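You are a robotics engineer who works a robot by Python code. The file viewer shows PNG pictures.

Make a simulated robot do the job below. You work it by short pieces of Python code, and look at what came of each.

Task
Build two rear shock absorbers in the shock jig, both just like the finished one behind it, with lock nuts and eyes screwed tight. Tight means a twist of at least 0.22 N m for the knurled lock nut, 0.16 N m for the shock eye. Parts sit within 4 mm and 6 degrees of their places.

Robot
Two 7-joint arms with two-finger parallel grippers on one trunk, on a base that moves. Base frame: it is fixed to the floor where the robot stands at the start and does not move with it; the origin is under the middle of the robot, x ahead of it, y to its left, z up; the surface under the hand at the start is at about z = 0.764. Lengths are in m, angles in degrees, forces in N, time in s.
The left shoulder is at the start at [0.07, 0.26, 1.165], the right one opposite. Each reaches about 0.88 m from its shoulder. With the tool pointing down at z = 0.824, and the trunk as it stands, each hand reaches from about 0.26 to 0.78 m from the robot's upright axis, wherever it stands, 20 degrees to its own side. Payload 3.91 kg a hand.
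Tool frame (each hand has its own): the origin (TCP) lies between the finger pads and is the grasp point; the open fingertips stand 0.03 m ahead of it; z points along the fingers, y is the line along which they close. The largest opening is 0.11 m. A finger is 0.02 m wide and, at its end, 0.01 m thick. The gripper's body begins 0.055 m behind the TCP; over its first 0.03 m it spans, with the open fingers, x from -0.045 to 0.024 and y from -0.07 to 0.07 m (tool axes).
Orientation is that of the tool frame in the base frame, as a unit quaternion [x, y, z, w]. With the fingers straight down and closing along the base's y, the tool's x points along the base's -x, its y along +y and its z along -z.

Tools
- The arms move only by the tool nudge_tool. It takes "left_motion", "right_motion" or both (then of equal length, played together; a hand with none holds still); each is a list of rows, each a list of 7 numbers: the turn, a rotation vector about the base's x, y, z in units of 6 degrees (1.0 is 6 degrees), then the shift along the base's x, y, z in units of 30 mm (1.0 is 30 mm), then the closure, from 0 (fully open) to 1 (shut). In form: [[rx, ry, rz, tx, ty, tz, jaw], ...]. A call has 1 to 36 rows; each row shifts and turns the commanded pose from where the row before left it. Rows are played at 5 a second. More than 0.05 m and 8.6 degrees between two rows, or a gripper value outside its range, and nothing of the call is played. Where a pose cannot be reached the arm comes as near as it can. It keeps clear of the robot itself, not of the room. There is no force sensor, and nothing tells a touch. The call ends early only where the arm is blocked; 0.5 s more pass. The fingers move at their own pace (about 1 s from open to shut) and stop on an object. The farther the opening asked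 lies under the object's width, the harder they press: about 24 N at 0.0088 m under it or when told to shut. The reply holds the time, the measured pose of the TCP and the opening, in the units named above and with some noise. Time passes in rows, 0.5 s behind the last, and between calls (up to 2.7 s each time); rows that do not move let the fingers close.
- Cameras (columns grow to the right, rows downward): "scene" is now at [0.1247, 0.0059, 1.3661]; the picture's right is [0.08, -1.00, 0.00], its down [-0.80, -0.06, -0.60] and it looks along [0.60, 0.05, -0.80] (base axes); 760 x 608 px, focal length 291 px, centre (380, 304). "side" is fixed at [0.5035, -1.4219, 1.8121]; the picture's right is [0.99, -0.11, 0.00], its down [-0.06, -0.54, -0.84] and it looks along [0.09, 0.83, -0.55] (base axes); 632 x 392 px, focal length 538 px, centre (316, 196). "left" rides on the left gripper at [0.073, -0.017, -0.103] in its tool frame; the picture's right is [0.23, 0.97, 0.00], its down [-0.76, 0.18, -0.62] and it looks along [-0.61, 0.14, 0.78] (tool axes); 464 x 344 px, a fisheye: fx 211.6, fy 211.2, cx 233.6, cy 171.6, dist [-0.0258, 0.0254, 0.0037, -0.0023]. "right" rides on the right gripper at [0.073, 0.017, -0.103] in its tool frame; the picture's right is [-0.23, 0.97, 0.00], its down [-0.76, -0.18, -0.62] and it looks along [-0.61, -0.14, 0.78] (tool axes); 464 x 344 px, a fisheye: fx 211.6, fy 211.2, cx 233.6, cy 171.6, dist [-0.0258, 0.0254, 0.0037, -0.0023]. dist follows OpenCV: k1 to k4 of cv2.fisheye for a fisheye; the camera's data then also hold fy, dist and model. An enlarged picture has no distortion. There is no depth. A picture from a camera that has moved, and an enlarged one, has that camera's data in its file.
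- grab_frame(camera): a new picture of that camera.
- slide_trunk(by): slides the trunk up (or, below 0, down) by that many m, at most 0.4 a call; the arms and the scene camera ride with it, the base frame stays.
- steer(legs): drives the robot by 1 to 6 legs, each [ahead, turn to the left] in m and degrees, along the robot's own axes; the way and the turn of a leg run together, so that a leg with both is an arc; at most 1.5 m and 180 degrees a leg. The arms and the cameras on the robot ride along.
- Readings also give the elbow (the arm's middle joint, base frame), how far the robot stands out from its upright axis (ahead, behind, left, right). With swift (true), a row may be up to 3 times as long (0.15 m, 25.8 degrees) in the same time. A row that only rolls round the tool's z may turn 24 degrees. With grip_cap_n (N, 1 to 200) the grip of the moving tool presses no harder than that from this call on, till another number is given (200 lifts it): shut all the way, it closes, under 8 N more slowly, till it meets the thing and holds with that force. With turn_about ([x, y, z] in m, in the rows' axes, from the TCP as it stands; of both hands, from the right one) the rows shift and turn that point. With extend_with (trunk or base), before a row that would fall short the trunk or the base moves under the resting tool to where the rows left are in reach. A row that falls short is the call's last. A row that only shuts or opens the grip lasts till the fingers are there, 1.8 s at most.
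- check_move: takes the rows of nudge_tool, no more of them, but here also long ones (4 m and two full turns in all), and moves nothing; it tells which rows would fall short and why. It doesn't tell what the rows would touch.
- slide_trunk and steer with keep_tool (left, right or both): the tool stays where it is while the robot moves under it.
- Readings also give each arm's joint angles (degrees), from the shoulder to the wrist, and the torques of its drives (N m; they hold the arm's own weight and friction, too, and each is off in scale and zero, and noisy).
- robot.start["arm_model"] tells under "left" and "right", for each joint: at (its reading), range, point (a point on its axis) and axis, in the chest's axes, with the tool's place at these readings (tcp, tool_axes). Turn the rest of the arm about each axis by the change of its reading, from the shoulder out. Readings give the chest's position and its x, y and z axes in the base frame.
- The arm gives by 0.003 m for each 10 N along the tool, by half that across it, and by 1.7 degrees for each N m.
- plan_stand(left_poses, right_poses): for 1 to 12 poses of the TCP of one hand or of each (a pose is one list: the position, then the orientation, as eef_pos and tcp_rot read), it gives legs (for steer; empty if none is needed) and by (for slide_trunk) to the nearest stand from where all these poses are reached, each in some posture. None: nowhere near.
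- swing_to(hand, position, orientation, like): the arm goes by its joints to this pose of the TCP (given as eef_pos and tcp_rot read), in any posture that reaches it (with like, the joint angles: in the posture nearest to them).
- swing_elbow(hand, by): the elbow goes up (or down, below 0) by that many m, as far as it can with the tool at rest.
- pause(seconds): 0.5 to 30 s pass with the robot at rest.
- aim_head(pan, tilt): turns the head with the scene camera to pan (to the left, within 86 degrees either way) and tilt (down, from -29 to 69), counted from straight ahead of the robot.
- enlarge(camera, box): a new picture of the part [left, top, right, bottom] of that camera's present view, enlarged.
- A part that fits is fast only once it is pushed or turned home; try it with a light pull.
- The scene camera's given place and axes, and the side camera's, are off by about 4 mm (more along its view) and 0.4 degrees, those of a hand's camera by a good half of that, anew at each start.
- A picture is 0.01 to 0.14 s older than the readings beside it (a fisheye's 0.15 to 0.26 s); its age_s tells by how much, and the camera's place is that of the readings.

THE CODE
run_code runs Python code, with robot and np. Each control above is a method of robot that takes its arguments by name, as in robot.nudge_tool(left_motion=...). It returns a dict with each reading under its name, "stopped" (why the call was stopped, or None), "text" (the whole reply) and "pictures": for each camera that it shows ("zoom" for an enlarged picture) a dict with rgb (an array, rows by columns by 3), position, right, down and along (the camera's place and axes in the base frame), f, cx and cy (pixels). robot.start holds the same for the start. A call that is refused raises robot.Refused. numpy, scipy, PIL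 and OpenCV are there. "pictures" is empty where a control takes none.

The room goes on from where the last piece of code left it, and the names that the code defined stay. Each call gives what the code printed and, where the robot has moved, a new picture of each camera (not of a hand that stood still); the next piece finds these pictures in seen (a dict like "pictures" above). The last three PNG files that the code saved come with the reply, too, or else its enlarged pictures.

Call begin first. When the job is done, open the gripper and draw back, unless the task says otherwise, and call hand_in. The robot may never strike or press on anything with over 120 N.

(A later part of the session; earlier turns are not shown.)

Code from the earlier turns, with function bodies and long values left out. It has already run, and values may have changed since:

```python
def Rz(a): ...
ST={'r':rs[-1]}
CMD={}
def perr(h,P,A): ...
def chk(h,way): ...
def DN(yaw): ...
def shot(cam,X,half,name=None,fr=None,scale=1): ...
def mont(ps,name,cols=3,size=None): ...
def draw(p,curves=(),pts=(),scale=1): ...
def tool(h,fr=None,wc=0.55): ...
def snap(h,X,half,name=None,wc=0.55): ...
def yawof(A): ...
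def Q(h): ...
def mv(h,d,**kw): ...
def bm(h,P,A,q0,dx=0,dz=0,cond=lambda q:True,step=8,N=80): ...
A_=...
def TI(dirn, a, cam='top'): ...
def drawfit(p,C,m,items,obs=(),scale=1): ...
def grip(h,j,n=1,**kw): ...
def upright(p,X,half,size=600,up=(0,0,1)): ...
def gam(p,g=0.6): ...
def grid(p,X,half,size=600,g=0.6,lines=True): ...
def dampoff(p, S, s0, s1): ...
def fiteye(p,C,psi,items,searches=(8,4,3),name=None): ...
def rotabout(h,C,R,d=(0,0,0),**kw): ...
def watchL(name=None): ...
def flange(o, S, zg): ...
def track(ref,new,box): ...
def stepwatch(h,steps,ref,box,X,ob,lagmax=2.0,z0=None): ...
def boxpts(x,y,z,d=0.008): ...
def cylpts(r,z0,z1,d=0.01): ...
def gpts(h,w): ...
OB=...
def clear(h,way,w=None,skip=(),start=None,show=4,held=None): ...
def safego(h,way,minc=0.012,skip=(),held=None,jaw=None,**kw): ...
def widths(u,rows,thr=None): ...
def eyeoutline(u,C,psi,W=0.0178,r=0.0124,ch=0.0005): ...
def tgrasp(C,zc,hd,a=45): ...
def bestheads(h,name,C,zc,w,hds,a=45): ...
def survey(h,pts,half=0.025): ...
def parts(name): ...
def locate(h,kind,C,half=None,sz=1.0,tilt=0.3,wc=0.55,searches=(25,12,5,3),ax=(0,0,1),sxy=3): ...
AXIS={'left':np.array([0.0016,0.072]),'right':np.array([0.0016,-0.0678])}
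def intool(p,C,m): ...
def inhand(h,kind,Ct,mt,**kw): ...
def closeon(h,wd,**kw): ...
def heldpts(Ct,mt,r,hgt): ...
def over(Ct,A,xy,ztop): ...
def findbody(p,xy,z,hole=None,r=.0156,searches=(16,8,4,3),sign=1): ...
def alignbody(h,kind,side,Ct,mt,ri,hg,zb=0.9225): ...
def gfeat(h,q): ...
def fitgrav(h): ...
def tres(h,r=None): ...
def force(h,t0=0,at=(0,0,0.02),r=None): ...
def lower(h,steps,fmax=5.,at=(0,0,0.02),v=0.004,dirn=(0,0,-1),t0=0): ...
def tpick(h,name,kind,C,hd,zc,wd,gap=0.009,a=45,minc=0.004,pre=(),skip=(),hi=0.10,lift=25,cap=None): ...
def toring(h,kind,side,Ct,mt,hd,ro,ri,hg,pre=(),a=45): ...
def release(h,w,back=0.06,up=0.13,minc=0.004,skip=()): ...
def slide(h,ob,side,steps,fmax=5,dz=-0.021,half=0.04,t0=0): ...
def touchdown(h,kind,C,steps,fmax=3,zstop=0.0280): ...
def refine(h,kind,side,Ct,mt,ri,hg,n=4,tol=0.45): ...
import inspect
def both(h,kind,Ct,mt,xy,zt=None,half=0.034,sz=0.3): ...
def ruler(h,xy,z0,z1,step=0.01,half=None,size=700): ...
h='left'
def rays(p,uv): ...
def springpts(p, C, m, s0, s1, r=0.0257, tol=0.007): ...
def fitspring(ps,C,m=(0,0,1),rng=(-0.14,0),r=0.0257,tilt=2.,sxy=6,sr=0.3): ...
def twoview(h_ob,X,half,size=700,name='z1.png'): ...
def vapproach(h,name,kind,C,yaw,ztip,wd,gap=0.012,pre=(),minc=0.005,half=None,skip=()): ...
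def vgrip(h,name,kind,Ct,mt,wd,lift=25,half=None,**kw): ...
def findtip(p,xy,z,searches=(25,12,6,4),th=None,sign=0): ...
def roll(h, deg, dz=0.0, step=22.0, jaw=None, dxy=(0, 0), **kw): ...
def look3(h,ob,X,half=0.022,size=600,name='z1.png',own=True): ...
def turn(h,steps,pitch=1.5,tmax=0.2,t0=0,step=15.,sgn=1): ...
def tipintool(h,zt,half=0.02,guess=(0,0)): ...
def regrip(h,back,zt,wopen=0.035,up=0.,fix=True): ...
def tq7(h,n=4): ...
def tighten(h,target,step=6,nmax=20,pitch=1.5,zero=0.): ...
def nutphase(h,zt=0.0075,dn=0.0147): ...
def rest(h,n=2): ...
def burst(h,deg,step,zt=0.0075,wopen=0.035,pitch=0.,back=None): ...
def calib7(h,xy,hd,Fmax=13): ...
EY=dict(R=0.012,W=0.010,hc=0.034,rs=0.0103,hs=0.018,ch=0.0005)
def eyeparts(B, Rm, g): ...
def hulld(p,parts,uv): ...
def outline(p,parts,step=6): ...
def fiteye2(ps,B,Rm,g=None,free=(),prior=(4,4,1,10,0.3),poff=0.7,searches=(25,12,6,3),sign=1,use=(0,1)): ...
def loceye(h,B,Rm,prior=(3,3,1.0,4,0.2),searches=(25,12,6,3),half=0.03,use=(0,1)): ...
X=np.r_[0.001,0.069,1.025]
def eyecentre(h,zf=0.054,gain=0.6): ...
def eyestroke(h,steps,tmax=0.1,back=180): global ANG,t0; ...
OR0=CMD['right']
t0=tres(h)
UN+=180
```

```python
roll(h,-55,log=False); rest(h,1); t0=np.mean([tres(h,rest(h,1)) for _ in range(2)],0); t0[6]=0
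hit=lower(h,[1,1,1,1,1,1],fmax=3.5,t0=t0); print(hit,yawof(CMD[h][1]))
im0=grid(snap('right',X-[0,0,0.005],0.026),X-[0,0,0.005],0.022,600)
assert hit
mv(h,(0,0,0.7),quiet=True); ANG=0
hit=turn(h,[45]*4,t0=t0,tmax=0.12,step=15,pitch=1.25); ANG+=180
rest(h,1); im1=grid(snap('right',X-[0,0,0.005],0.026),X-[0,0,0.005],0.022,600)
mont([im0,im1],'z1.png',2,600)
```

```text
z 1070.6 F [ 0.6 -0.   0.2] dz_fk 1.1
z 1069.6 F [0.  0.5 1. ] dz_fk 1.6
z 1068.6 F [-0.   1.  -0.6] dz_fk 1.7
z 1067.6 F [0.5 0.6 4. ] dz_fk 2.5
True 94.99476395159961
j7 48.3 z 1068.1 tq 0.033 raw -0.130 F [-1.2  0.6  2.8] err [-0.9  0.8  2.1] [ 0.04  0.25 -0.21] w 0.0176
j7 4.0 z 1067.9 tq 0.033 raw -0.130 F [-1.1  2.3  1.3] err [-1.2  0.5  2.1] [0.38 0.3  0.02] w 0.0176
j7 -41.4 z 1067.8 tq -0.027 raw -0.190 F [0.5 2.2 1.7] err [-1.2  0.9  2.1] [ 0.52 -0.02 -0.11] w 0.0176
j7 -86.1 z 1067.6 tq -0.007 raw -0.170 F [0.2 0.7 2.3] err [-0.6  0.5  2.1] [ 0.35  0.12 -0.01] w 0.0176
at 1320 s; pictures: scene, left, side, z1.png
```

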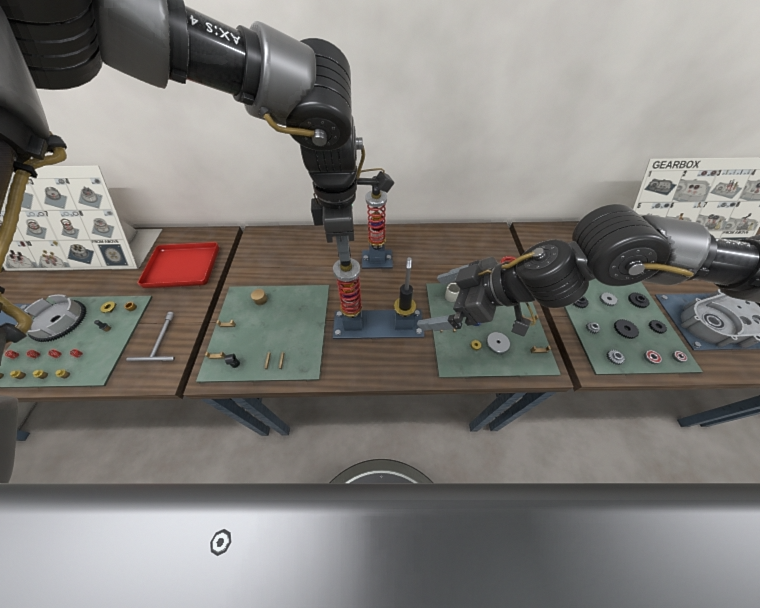

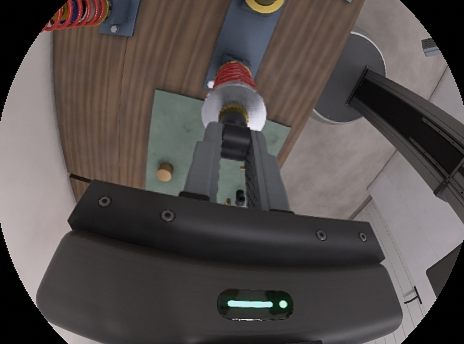

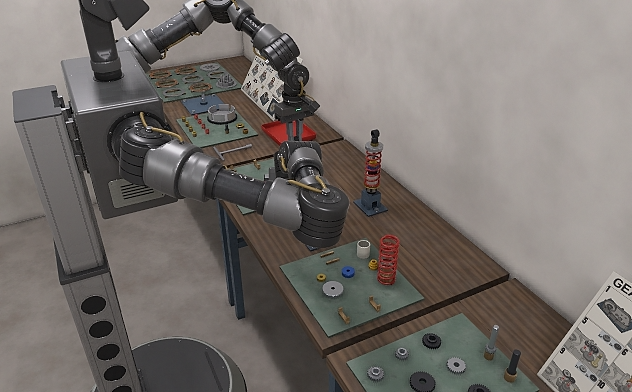

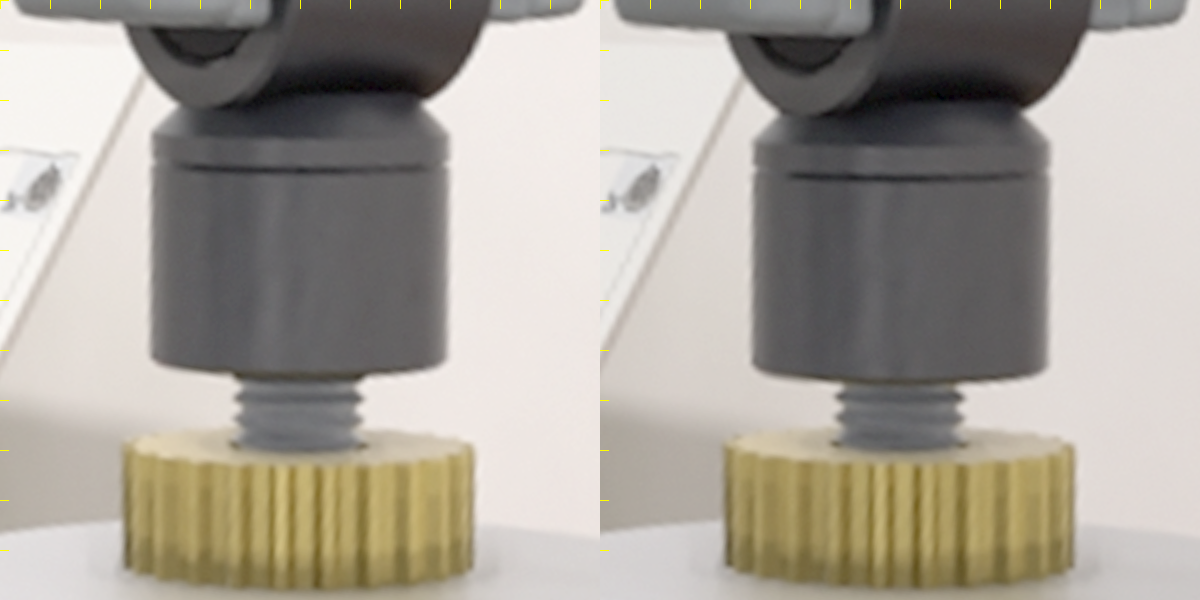

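```python
grip(h,1-0.038/0.11); roll(h,180,log=False); rest(h,1)
for k in range(6):
    hit=eyestroke(h,[90,90],tmax=0.12)
    if hit: break
print(ANG)
if not hit:
    grip(h,1-0.024/0.11); grip(h,1.0,1); t0=tres(h); t0[6]=0
    for s in [40,30,20,15,15]+[5]*12+[3]*10:
        roll(h,-s,dz=-1.25*s/360,step=15,log=False); ANG+=s; tq=tres(h)[6]; print(ANG,round(yawof(CMD[h][1]),1),round(tq,3))
        if abs(tq)>0.2: break
look3(h,'right',X-[0,0,0.008],half=0.022)
```

```text
left width 0.038
left width 0.0239
left width 0.0181
j7 1.7 z 1067.3 tq 0.023 raw -0.140 F [-0.5  2.   1.9] err [-0.5 -0.7  0.8] [0.4  0.42 0.02] w 0.0181
j7 -86.6 z 1067.0 tq 0.023 raw -0.140 F [0.4 1.5 2.8] err [0.2 1.1 0.5] [0.19 0.14 0.25] w 0.0181
left width 0.0376
eye foot [   1.67   68.39 1012.28] heading -174.75 tilt [ 0.07 -0.01] {} inl 0.98 97
   in tool [-0.5   0.22 54.82] twist 0.17
left width 0.0239
left width 0.0181
j7 2.9 z 1066.7 tq 0.023 raw -0.140 F [-0.9  2.5  0.8] err [ 0.1 -0.6  0.9] [0.5  0.29 0.02] w 0.0181
j7 -86.0 z 1066.4 tq -0.047 raw -0.210 F [1.3 1.9 3.4] err [-0.3 -0.7  0.9] [ 0.4  -0.13  0.09] w 0.0181
left width 0.038
eye foot [   1.21   67.2  1011.54] heading -175.29 tilt [ 0.15 -0.06] {} inl 0.97 93
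   in tool [-2.08  0.05 54.4 ] twist -0.29
left width 0.024
left width 0.0178
j7 1.8 z 1066.1 tq 0.033 raw -0.130 F [-0.6  2.1  1.3] err [0.3 1.5 0.4] [0.16 0.33 0.24] w 0.0178
j7 -86.2 z 1065.8 tq -0.047 raw -0.210 F [ 0.2 -0.4  1.2] err [-0.5  0.2 -0.7] [ 0.08 -0.09  0.15] w 0.0178
left width 0.0378
eye foot [   1.09   67.96 1010.82] heading -175.36 tilt [ 0.09 -0.04] {} inl 0.93 100
   in tool [-1.18  0.22 54.19] twist -0.53
left width 0.0239
left width 0.0182
j7 1.8 z 1065.4 tq -0.017 raw -0.180 F [-1.8  2.8  1.5] err [-0.4  0.8 -2. ] [0.5  0.29 0.02] w 0.0182
j7 -86.7 z 1065.1 tq 0.003 raw -0.160 F [0.6 1.8 2.1] err [-0.8 -1.  -1.2] [ 0.31 -0.2  -0.01] w 0.0182
left width 0.0379
eye foot [   2.5    68.99 1010.55] heading -175.38 tilt [ 0.31 -0.  ] {} inl 0.92 100
   in tool [-0.78  0.76 53.85] twist -0.38
left width 0.0237
left width 0.0179
j7 2.9 z 1064.8 tq 0.043 raw -0.120 F [-1.1  2.5 -1.4] err [ 0.1  0.2 -1.1] [0.38 0.3  0.24] w 0.0179
j7 -85.8 z 1064.5 tq 0.033 raw -0.130 F [0.3 1.4 1.3] err [ 1.5  0.3 -2.2] [ 0.17 -0.02  0.15] w 0.0179
left width 0.0382
eye foot [   1.6    67.45 1010.14] heading -175.34 tilt [ 0.3  -0.02] {} inl 0.93 96
   in tool [-1.17  0.8  53.56] twist -0.56
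left width 0.0239
left width 0.0178
j7 2.3 z 1064.2 tq -0.007 raw -0.170 F [-2.   2.6  2.2] err [-0.6  1.2 -2.2] [0.48 0.17 0.13] w 0.0178
j7 -86.6 z 1063.9 tq 0.033 raw -0.130 F [0.6 1.7 0.4] err [-0.3  0.9 -2.2] [ 0.24 -0.11 -0.01] w 0.0178
left width 0.0382
eye foot [   1.47   67.33 1009.98] heading -175.51 tilt [ 0.4  -0.05] {} inl 0.91 95
   in tool [-2.31 -0.01 52.73] twist -0.68
1260
left width 0.0237
left width 0.0175
1300 55.0 0.013
1330 25.0 -0.047
1350 5.0 0.003
1365 -10.0 0.013
1380 -25.0 -0.017
1385 -30.0 -0.007
1390 -35.0 -0.017
1395 -40.0 -0.027
1400 -45.0 0.003
1405 -50.0 -0.037
1410 -55.0 0.003
1415 -60.0 -0.027
1420 -65.0 -0.057
1425 -70.0 -0.067
1430 -75.0 -0.127
1435 -80.0 -0.157
1440 -85.0 -0.147
1443 -88.0 -0.227
px/mm 13.636363636363638
at 1390 s; pictures: scene, left, side, z1.png
```

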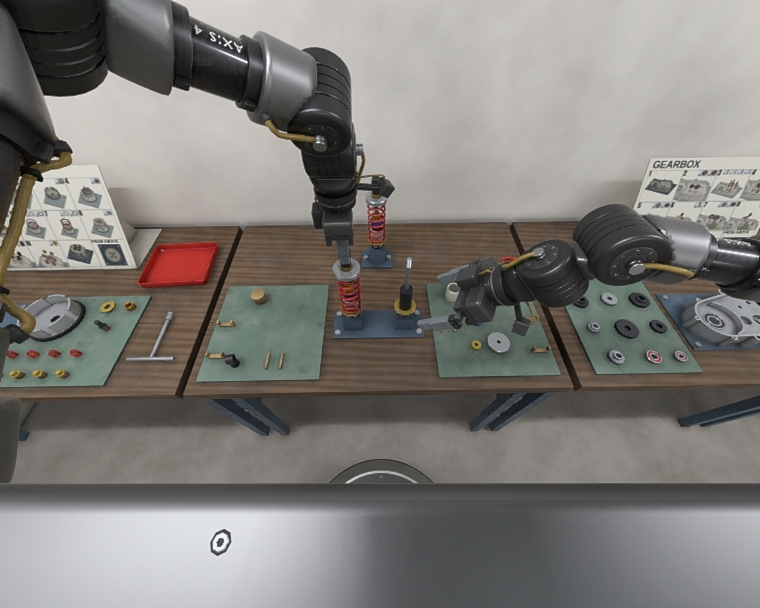

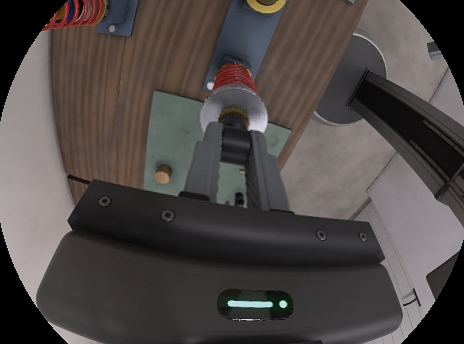

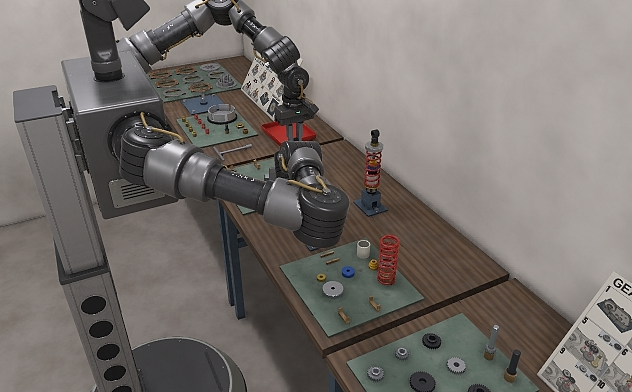

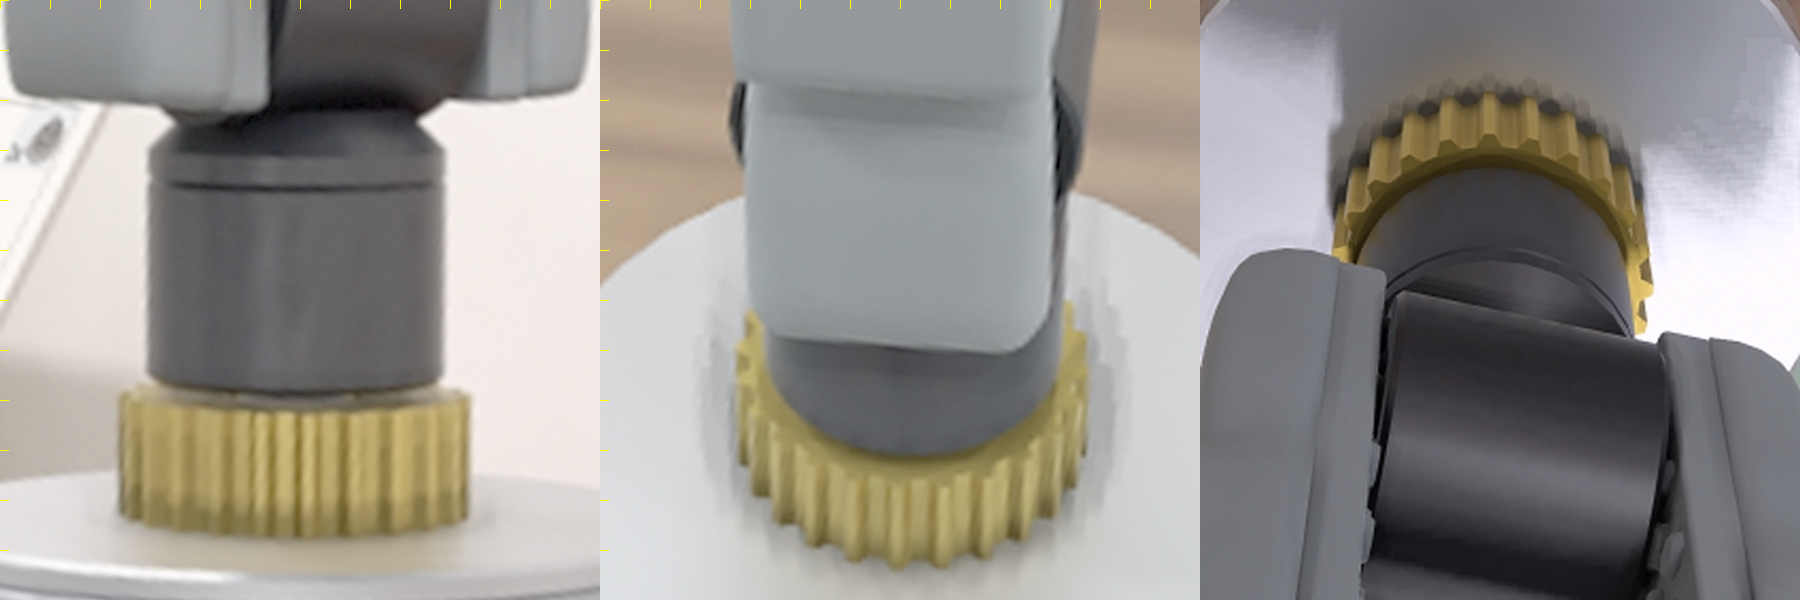

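```python
for k in range(4):
    roll(h,-1.5,log=False); ANG+=1.5; tq=tres(h)[6]; tq2=tres(h,rest(h,1))[6]; print(ANG,round(yawof(CMD[h][1]),1),round(tq,3),round(tq2,3),ST['r'][h+'_grip_width'],perr(h,*CMD[h])[1][2].round(2))
    if abs(tq+tq2)/2>0.26: break
```

```text
1444.5 -89.5 -0.187 -0.217 0.0174 0.68
1446.0 -91.0 -0.227 -0.197 0.0174 0.62
1447.5 -92.5 -0.227 -0.167 0.0174 0.72
1449.0 -94.0 -0.437 -0.397 0.018 1.24
at 1392 s; pictures: scene, left, side
```

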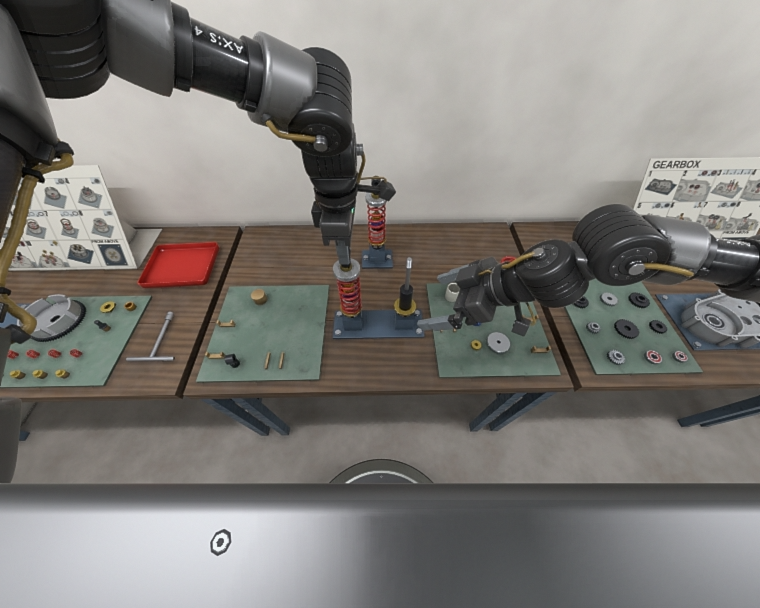

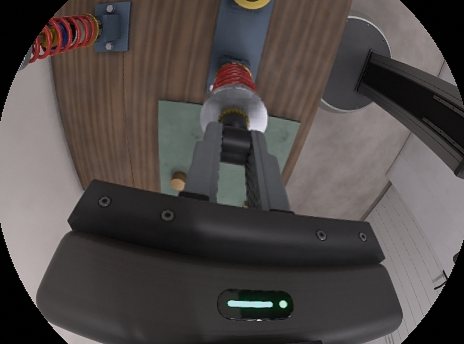

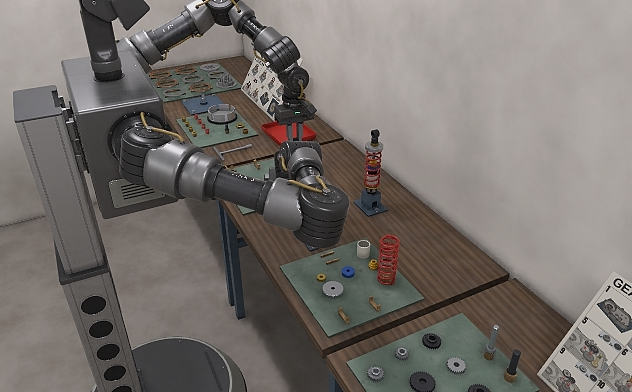

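```python
for k in range(3): roll(h,1.4,log=False); print(round(tres(h)[6],3))
grip(h,1-0.026/0.11); grip(h,1-0.045/0.11); rest(h,1); Bt,Rt,im=eyecentre(h,zf=0.053,gain=0.)
OB['eyeL']=(0.0016,0.069,0.0155,1.055)
P0=CMD[h][0]; safego(h,[((P0[0],P0[1],1.125),None)],minc=0.003,v=0.015)
Xm=np.r_[0.0016,0.07,0.94]; Xf=np.array([0.255,0.002,0.94])
safego(h,[((-0.04,0.2,1.10),DN(-60)),((-0.06,0.22,1.04),TI(-70,45))])
mont([grid(shot('scene',Xm,0.16),Xm,0.14,800),grid(shot('scene',Xf,0.16),Xf,0.14,800)],'z1.png',2,800)
```

```text
-0.127
0.033
-0.027
left width 0.026
left width 0.0445
eye foot [   1.04   69.66 1010.68] heading 0.12 tilt [-0.01  0.01] {} inl 0.96 100
   in tool [-0.5   0.33 51.7 ] twist -0.29
clear: finger-eyeL 6, finger-rodL 19, finger-nutL 26
left cmd [   0.8   69.3 1125. ] read-cmd [ 0.9  0.5 -1.8] fk-cmd [ 0.7  1.5 -1.8] deg [ 0.17 -0.03  0.25] w 0.0445 q [123.4, 3.5, -125.6, 89.9, -56.7, 33.4, -92.9]
clear: finger-eyeL 36, finger-rodL 67, finger-nutL 81
left cmd [ -60.  220. 1040.] read-cmd [ 1.3 -0.2 -1. ] fk-cmd [-0.3  0.1 -1.2] deg [-0.03 -0.    0.3 ] w 0.0445 q [104.8, 59.5, -122.7, 122.0, -24.9, 3.7, -99.2]
at 1402 s; pictures: scene, left, side, z1.png
```

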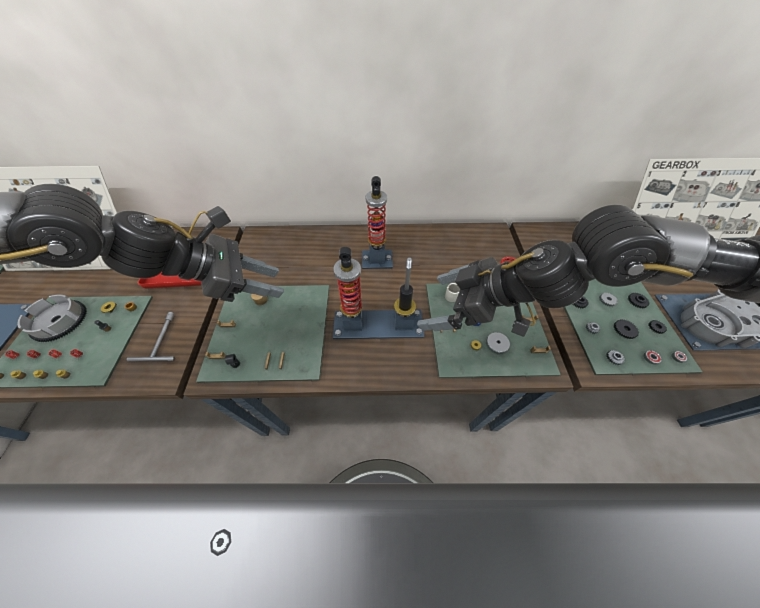

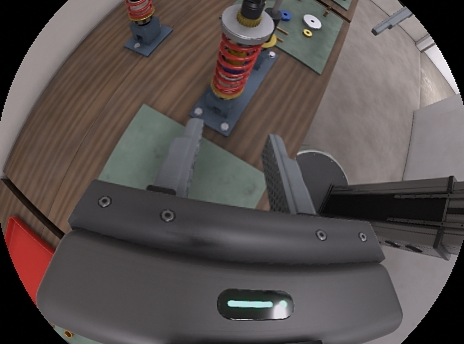

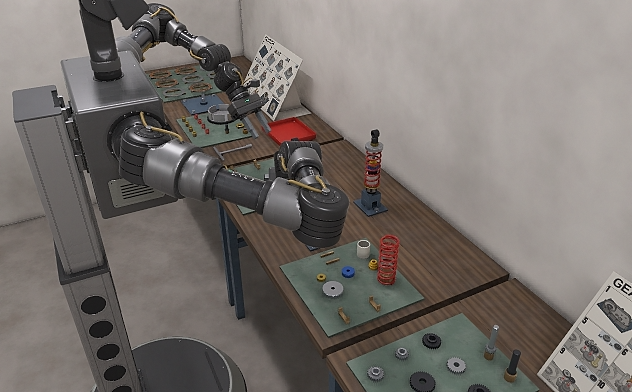

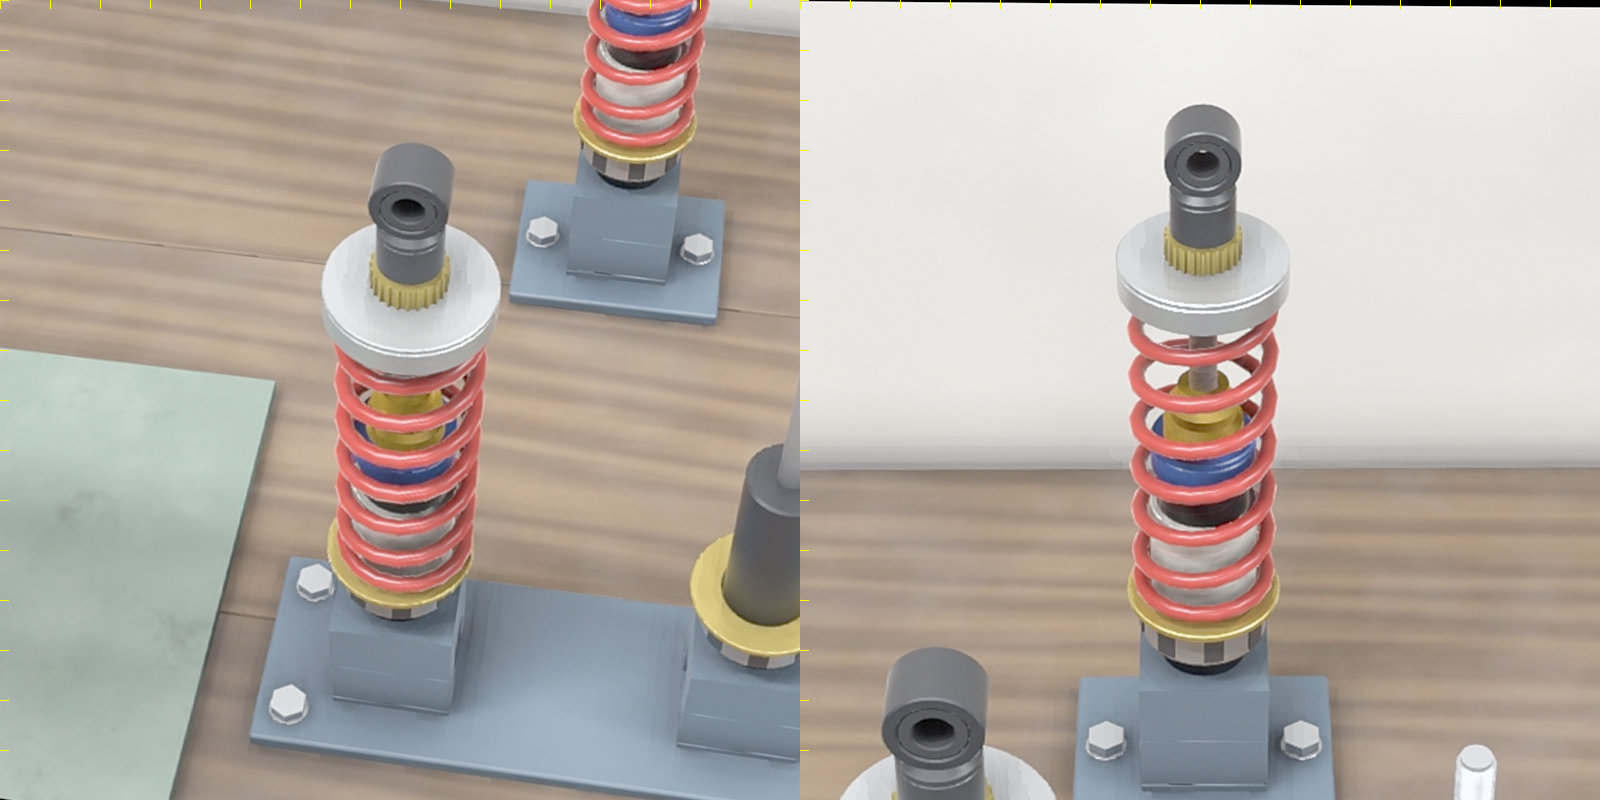

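```python
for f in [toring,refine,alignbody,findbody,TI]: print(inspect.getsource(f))
A0=CMD['left'][1]
safego('left',[((-0.08,0.22,1.04),A0@Rz(60)),((-0.09,0.2,1.04),A0@Rz(120)),((-0.105,0.125,1.02),TI(-63,45,'low'))],jaw=0.0)
rest('left',1)
Xr=np.r_[AXIS['right'],0.93]
mont([grid(snap('left',Xr,0.14),Xr,0.12,700)],'z1.png')
```

```text
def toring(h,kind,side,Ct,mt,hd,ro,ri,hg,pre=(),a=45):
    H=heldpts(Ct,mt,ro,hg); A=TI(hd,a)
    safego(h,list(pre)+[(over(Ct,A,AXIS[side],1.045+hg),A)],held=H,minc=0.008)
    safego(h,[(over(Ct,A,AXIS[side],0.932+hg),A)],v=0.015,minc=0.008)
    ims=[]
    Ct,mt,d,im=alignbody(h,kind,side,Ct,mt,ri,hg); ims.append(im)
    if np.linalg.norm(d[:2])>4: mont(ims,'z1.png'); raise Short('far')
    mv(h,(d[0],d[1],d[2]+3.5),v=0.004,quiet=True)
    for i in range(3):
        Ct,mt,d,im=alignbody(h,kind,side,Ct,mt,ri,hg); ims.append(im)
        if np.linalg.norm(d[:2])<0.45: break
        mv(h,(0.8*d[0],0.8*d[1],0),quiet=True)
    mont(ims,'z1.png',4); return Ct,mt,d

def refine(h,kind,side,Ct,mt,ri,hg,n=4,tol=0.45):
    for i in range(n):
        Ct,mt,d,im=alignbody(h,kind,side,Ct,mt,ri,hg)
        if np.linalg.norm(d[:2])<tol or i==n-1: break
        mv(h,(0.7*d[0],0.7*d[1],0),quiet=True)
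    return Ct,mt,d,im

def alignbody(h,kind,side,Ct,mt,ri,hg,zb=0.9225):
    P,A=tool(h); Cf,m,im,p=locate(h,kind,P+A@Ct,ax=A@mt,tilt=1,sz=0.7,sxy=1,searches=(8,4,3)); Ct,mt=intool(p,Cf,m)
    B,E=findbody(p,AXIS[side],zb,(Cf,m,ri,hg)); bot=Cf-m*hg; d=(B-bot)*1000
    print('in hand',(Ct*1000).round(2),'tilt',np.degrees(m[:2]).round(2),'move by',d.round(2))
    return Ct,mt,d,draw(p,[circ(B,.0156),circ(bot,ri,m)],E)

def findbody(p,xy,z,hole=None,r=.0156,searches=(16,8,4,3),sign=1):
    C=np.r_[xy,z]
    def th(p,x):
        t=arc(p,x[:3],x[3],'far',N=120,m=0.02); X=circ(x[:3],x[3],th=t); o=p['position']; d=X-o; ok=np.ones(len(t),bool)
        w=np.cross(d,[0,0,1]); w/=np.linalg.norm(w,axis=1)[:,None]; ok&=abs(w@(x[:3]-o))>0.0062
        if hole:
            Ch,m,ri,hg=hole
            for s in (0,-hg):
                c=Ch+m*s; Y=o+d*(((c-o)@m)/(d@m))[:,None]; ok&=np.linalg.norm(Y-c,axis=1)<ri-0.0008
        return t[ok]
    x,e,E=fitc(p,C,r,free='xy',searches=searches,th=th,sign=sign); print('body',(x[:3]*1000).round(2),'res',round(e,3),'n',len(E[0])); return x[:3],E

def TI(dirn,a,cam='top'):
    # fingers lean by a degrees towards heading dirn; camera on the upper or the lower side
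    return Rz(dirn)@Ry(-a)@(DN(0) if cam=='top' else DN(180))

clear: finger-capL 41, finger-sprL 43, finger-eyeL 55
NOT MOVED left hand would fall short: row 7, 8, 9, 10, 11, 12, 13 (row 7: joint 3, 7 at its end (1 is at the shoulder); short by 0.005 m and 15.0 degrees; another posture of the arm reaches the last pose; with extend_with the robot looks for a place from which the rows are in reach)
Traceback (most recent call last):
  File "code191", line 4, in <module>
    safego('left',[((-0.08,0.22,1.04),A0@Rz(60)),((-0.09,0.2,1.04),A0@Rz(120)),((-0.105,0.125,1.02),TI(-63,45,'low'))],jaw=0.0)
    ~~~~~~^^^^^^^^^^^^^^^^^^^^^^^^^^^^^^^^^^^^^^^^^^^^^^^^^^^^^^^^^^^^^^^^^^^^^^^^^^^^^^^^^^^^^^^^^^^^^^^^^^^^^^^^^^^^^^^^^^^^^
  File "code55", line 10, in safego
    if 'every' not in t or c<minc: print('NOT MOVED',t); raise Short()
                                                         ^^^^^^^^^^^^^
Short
at 1402 s; pictures: scene, side
```

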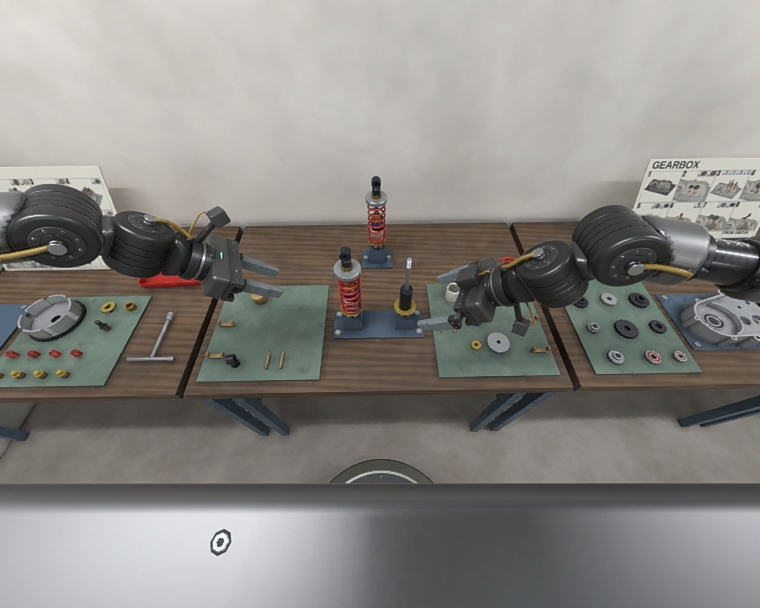

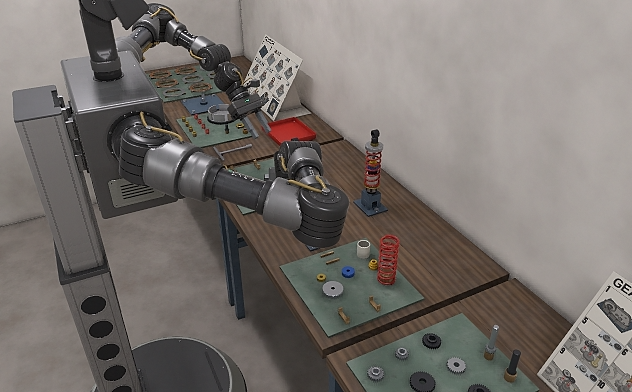

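```python
h='left'; B2=np.array([-0.116,0.371,0.7675])
safego(h,[((-0.08,0.30,1.0),TI(-35,20)),((B2[0],B2[1],0.93),DN(0)),((B2[0],B2[1],0.87),DN(0))],jaw=1-0.03/0.11); rest(h,1)
p=snap(h,B2+[0,0,0.028],0.04); mont([draw(p,[np.concatenate(eyeparts(B2,Rz(90),EY))[::3]])],'z1.png',1,700)
```

```text
clear: finger-eye2 25, finger-vL2 45, finger-table 72
left cmd [-116.  371.  870.] read-cmd [-2.  -2.2 -2.6] fk-cmd [-2.7 -1.2 -2.3] deg [ 0.13  0.09 -0.13] w 0.0303 q [90.4, 51.9, -123.9, 111.5, -58.4, -11.4, -32.8]
at 1407 s; pictures: scene, left, side, z1.png
```

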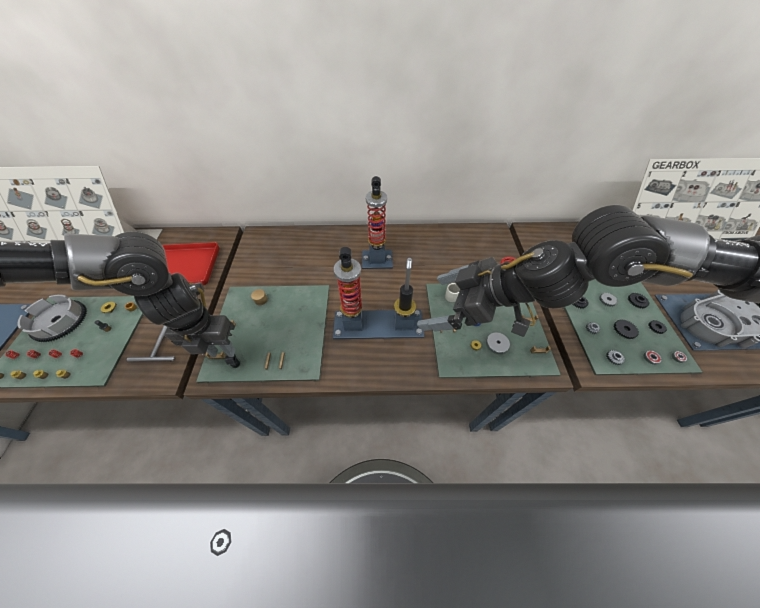

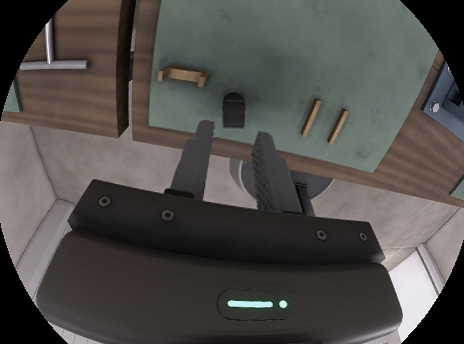

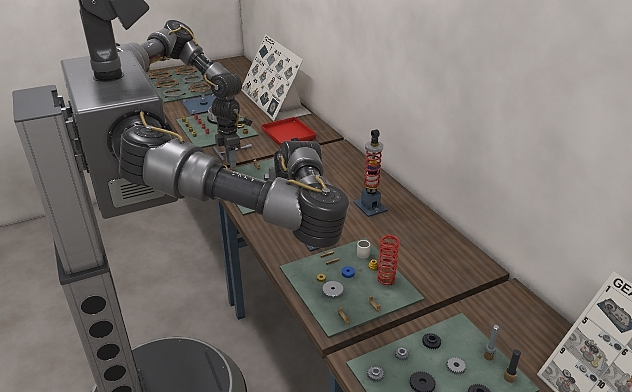

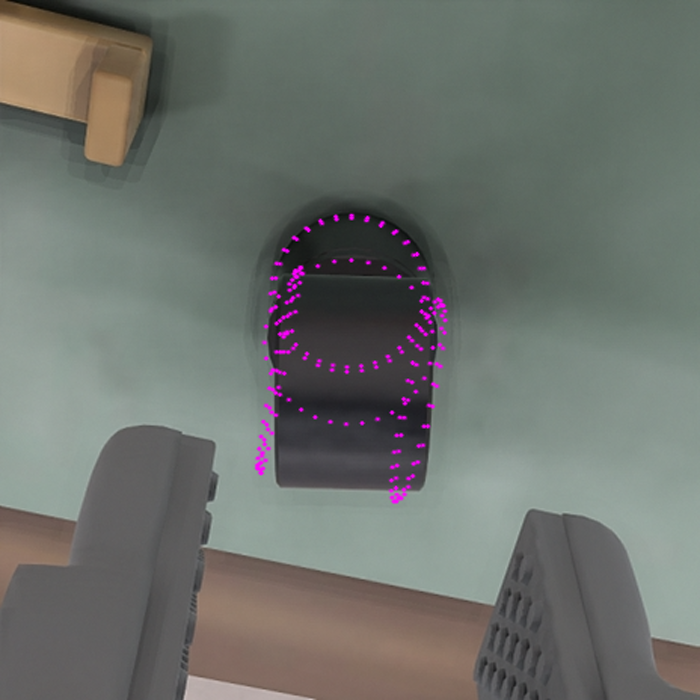

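```python
def eyeapproach(h,name,B,Rm,zfoot):
    Bf,Rf,Bt,Rt,i0=loceye(h,B,Rm,prior=(3,3,1.0,12,0.2),searches=(30,20,12,6,3))
    y0=yawof(CMD[h][1]); hd=np.degrees(np.arctan2(Rf[1,0],Rf[0,0])); yaw=y0+((hd-90-y0+90)%180-90); A=DN(yaw)
    d=(Bf-tool(h)[0])*[1,1,0]; P=CMD[h][0]+d; dz=Bf[2]+0.054-tool(h)[0][2]
    safego(h,[(P+[0,0,dz+0.028],A)],v=0.015,minc=0.004); rest(h,1)
    Bf,Rf,Bt,Rt,i1=loceye(h,Bf,Rf); mv(h,A@np.r_[Bt[:2],0]*700,quiet=True)
    safego(h,[(CMD[h][0]-[0,0,Bt[2]-0.054],A)],v=0.008,skip=(name,),minc=0.002); 
    for k in range(3):
        Bf,Rf,Bt,Rt,i2=loceye(h,Bf,Rf,searches=(20,10,5,3))
        if np.linalg.norm(Bt[:2])<0.0006 or k==2: break
        mv(h,A@np.r_[Bt[:2],0]*650,quiet=True)
    mont([i0,i1,i2],'z1.png',3,600); return Bf,Rf,Bt,Rt
Bf,Rf,Bt,Rt=eyeapproach(h,'eye2',B2,Rz(100),0.7675); print(force(h).round(1))
```

```text
eye foot [-114.93  370.66  769.16] heading 101.36 tilt [-0.2  -0.08] {} inl 0.96 92
   in tool [ 1.97 -0.45 99.48] twist 11.44
clear: finger-eye2 6, finger-vL2 28, finger-table 54
left cmd [-114.4  371.4  852.3] read-cmd [ 0.3 -2.6 -2. ] fk-cmd [-0.5 -1.5 -1.3] deg [0.13 0.22 0.41] w 0.0303 q [87.3, 51.3, -122.6, 108.8, -57.4, -12.1, -22.9]
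eye foot [-115.3   370.75  768.3 ] heading 101.63 tilt [-0.18 -0.04] {} inl 0.92 105
   in tool [-0.69 -0.49 83.04] twist 0.02
clear: finger-vL2 7, finger-table 25, finger-barA1 56
left cmd [-114.9  371.5  823.2] read-cmd [ 0.3 -0.5 -1.1] fk-cmd [-0.7  0.1 -0.9] deg [0.13 0.22 0.27] w 0.0303 q [83.3, 50.3, -122.8, 105.3, -54.1, -13.5, -25.6]
eye foot [-114.55  370.03  768.46] heading 101.62 tilt [-0.25 -0.04] {} inl 0.89 105
   in tool [ 0.08  1.39 54.18] twist 0.08
eye foot [-115.1   370.28  768.33] heading 101.60 tilt [-0.29 -0.05] {} inl 0.91 103
   in tool [-0.09  0.4  54.04] twist 0.05
[0.2 0.  0.8]
at 1411 s; pictures: scene, left, side, z1.png
```

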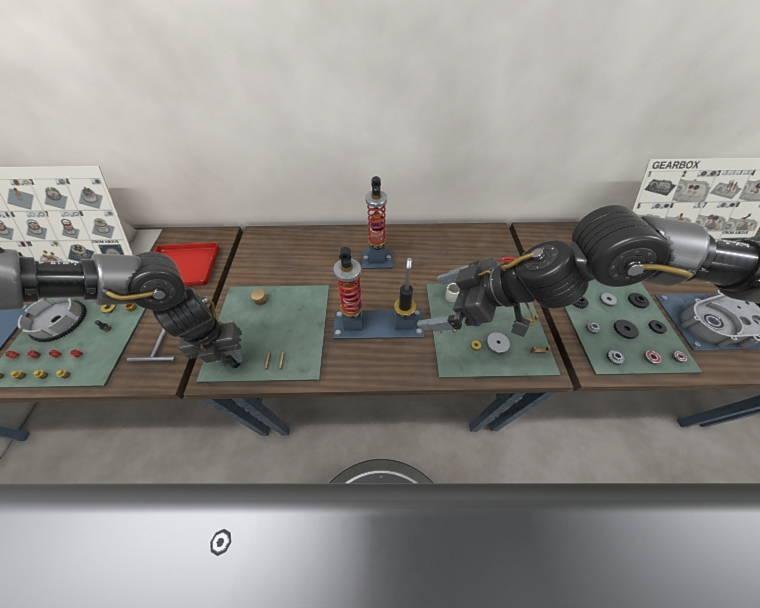

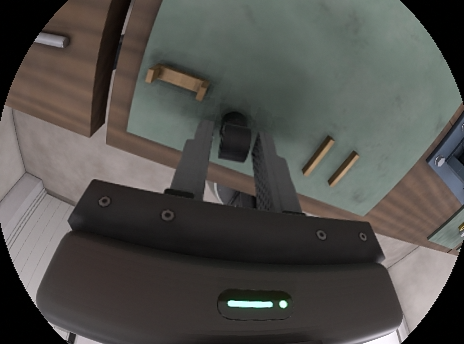

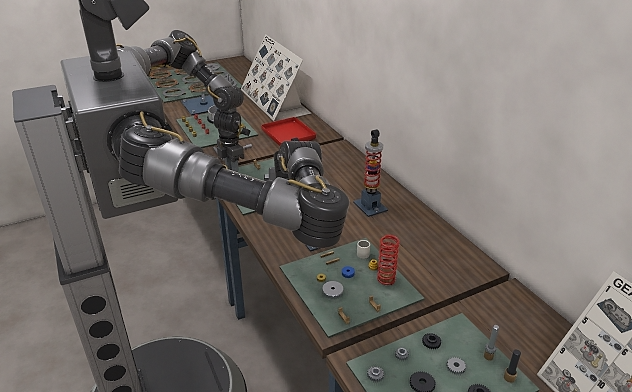

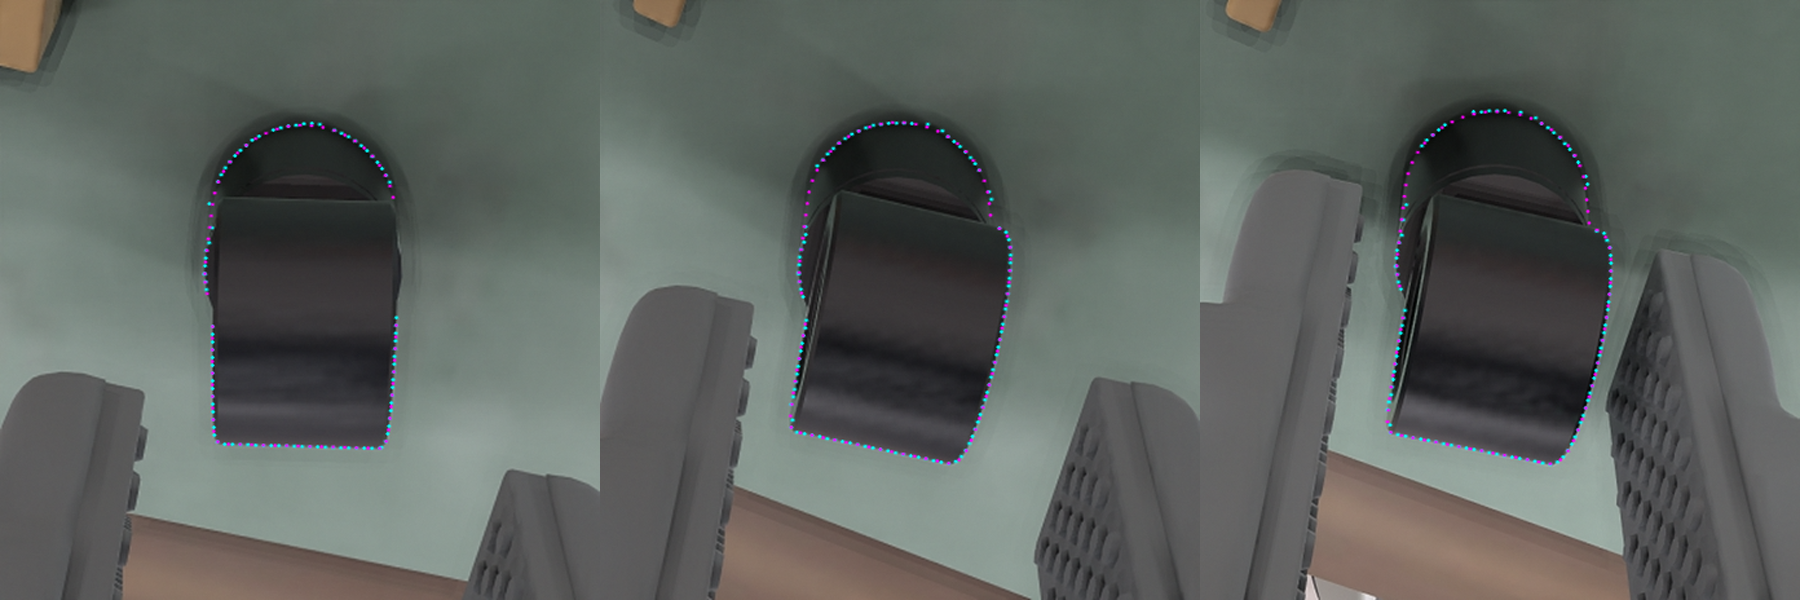

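```python
closeon(h,0.018); mv(h,(0,0,50),v=0.01); OB.pop('eye2')
A0=CMD['right'][1]
for sg in (1,-1):
    way=[((-0.09,-0.2,1.04),A0@Rz(sg*60)),((-0.07,-0.23,1.04),A0@Rz(sg*120)),((-0.04,-0.25,1.03),TI(50,45))]
    t=chk('right',way); print(sg,t[:100])
    if 'every' in t: break
safego('right',way)
for hh in ('left','right'): print(hh,bm(hh,np.array([-0.115,0.0,0.818]),DN(0),Q('left') if hh=='left' else np.array([90,20,-120,100,-55,-5,0.])))
CsR=np.array([0.0888,-0.2164,0.8095])
for hd in (-30,-15,0,15,30,45,60):
    P,A=tgrasp(CsR,0.781,hd); print(hd,end=' '); clear('right',[(P,A)],w=0.0505,skip=('sleeveR','table'),start=(P+[0,0,0.1],A),show=3)
```

```text
left width 0.0229
left width 0.0179
left cmd [-114.6  370.6  873.1] read-cmd [-0.6 -0.1 -2. ] fk-cmd [-1.1 -0.1 -1. ] deg [0.12 0.2  0.25] w 0.0179 q [89.4, 52.6, -120.9, 111.3, -60.7, -11.1, -21.6]
1 right hand would fall short: row 7, 8, 9, 10, 11, 12, 13 (row 7: joint 7 at its end (1 is at the sho
-1 every row is in reach
clear: finger-rodR 57, finger-bodyR 91, finger-springR 110
right cmd [ -40. -250. 1030.] read-cmd [-1.9 -1.1 -0.9] fk-cmd [-1.4 -0.4  0.7] deg [ 0.21 -0.22 -0.16] w 0.1096 q [77.4, 63.6, -86.7, 123.0, -40.4, -12.3, -90.7]
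left m18 [81, -5, -121, 88, -60, -8, 3]
right m15 [84, -8, -126, 87, -54, -4, 5]
-30 clear: finger-bumpR 11, wrist-bodyR 21, body-washR 23
-15 clear: finger-bumpR 11, body-washR 29, body-ringR 34
0 clear: finger-bumpR 12, body-blueR 37, body-springR 40
15 clear: finger-bumpR 7, body-springR 26, body-blueR 37
30 clear: finger-bumpR 9, body-springR 13, body-blueR 37
45 clear: body-springR -8, finger-bumpR 15, wrist-springR 21
60 clear: body-springR -21, wrist-springR -3, finger-bumpR 22
at 1421 s; pictures: scene, right, left, side
```

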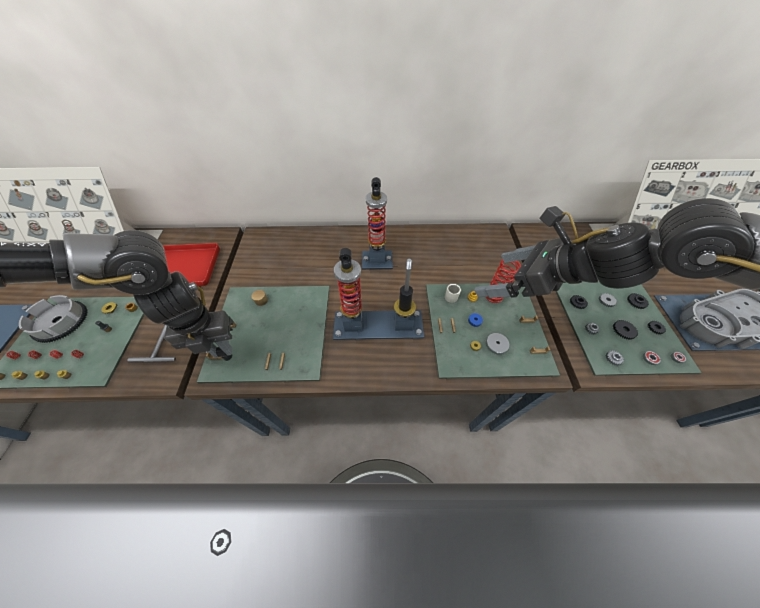

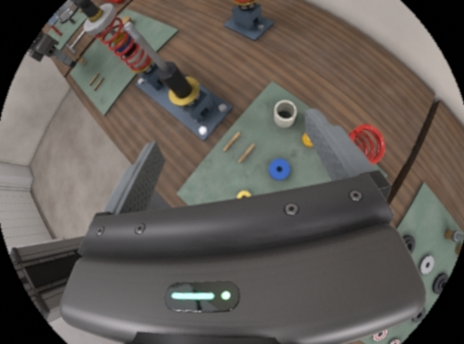

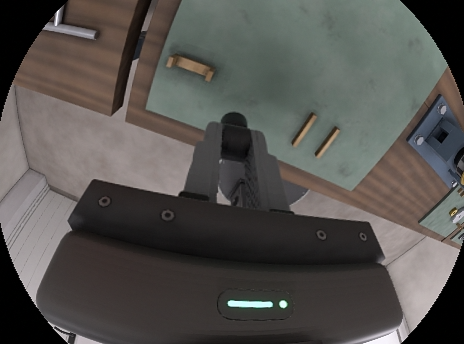

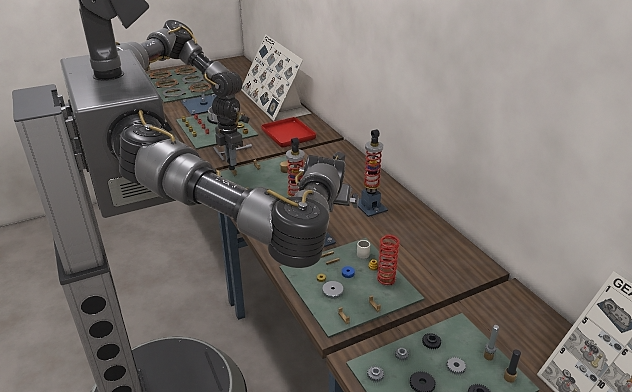

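```python
H=cylpts(0.0125,0.010,0.0543,0.004); A=DN(-90)
safego(h,[((-0.13,0.25,0.89),DN(-45)),((-0.135,0.16,0.88),A),((-0.135,0.0,0.87),A),((-0.135,0.0,0.826),A)],held=H,minc=0.007)
t0=np.mean([tres(h,rest(h,1)) for _ in range(2)],0)
hit=lower(h,[2,1.5,1,1,1,1,1,1,1,1,1,1],fmax=3,t0=t0); assert hit
mv(h,(0,0,0.7),quiet=True); grip(h,1-0.023/0.11); grip(h,1-0.036/0.11); rest(h,1)
P,A_=tool(h); B2,R2,Bt,Rt,im=loceye(h,P+A_@np.array([0,0,0.054]),Rz(0))
OB['eye2']=(B2[0],B2[1],0.0155,0.81)
safego(h,[((-0.135,0.0,0.89),A)],skip=('eye2',),v=0.012)
mont([im],'z1.png')
```

```text
clear: held-table 4, finger-table 28, held-vL2 32
NOT MOVED every row is in reach
Traceback (most recent call last):
  File "code195", line 3, in <module>
    safego(h,[((-0.13,0.25,0.89),DN(-45)),((-0.135,0.16,0.88),A),((-0.135,0.0,0.87),A),((-0.135,0.0,0.826),A)],held=H,minc=0.007)
    ~~~~~~^^^^^^^^^^^^^^^^^^^^^^^^^^^^^^^^^^^^^^^^^^^^^^^^^^^^^^^^^^^^^^^^^^^^^^^^^^^^^^^^^^^^^^^^^^^^^^^^^^^^^^^^^^^^^^^^^^^^^^^
  File "code55", line 10, in safego
    if 'every' not in t or c<minc: print('NOT MOVED',t); raise Short()
                                                         ^^^^^^^^^^^^^
Short
at 1421 s; pictures: scene, side
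```

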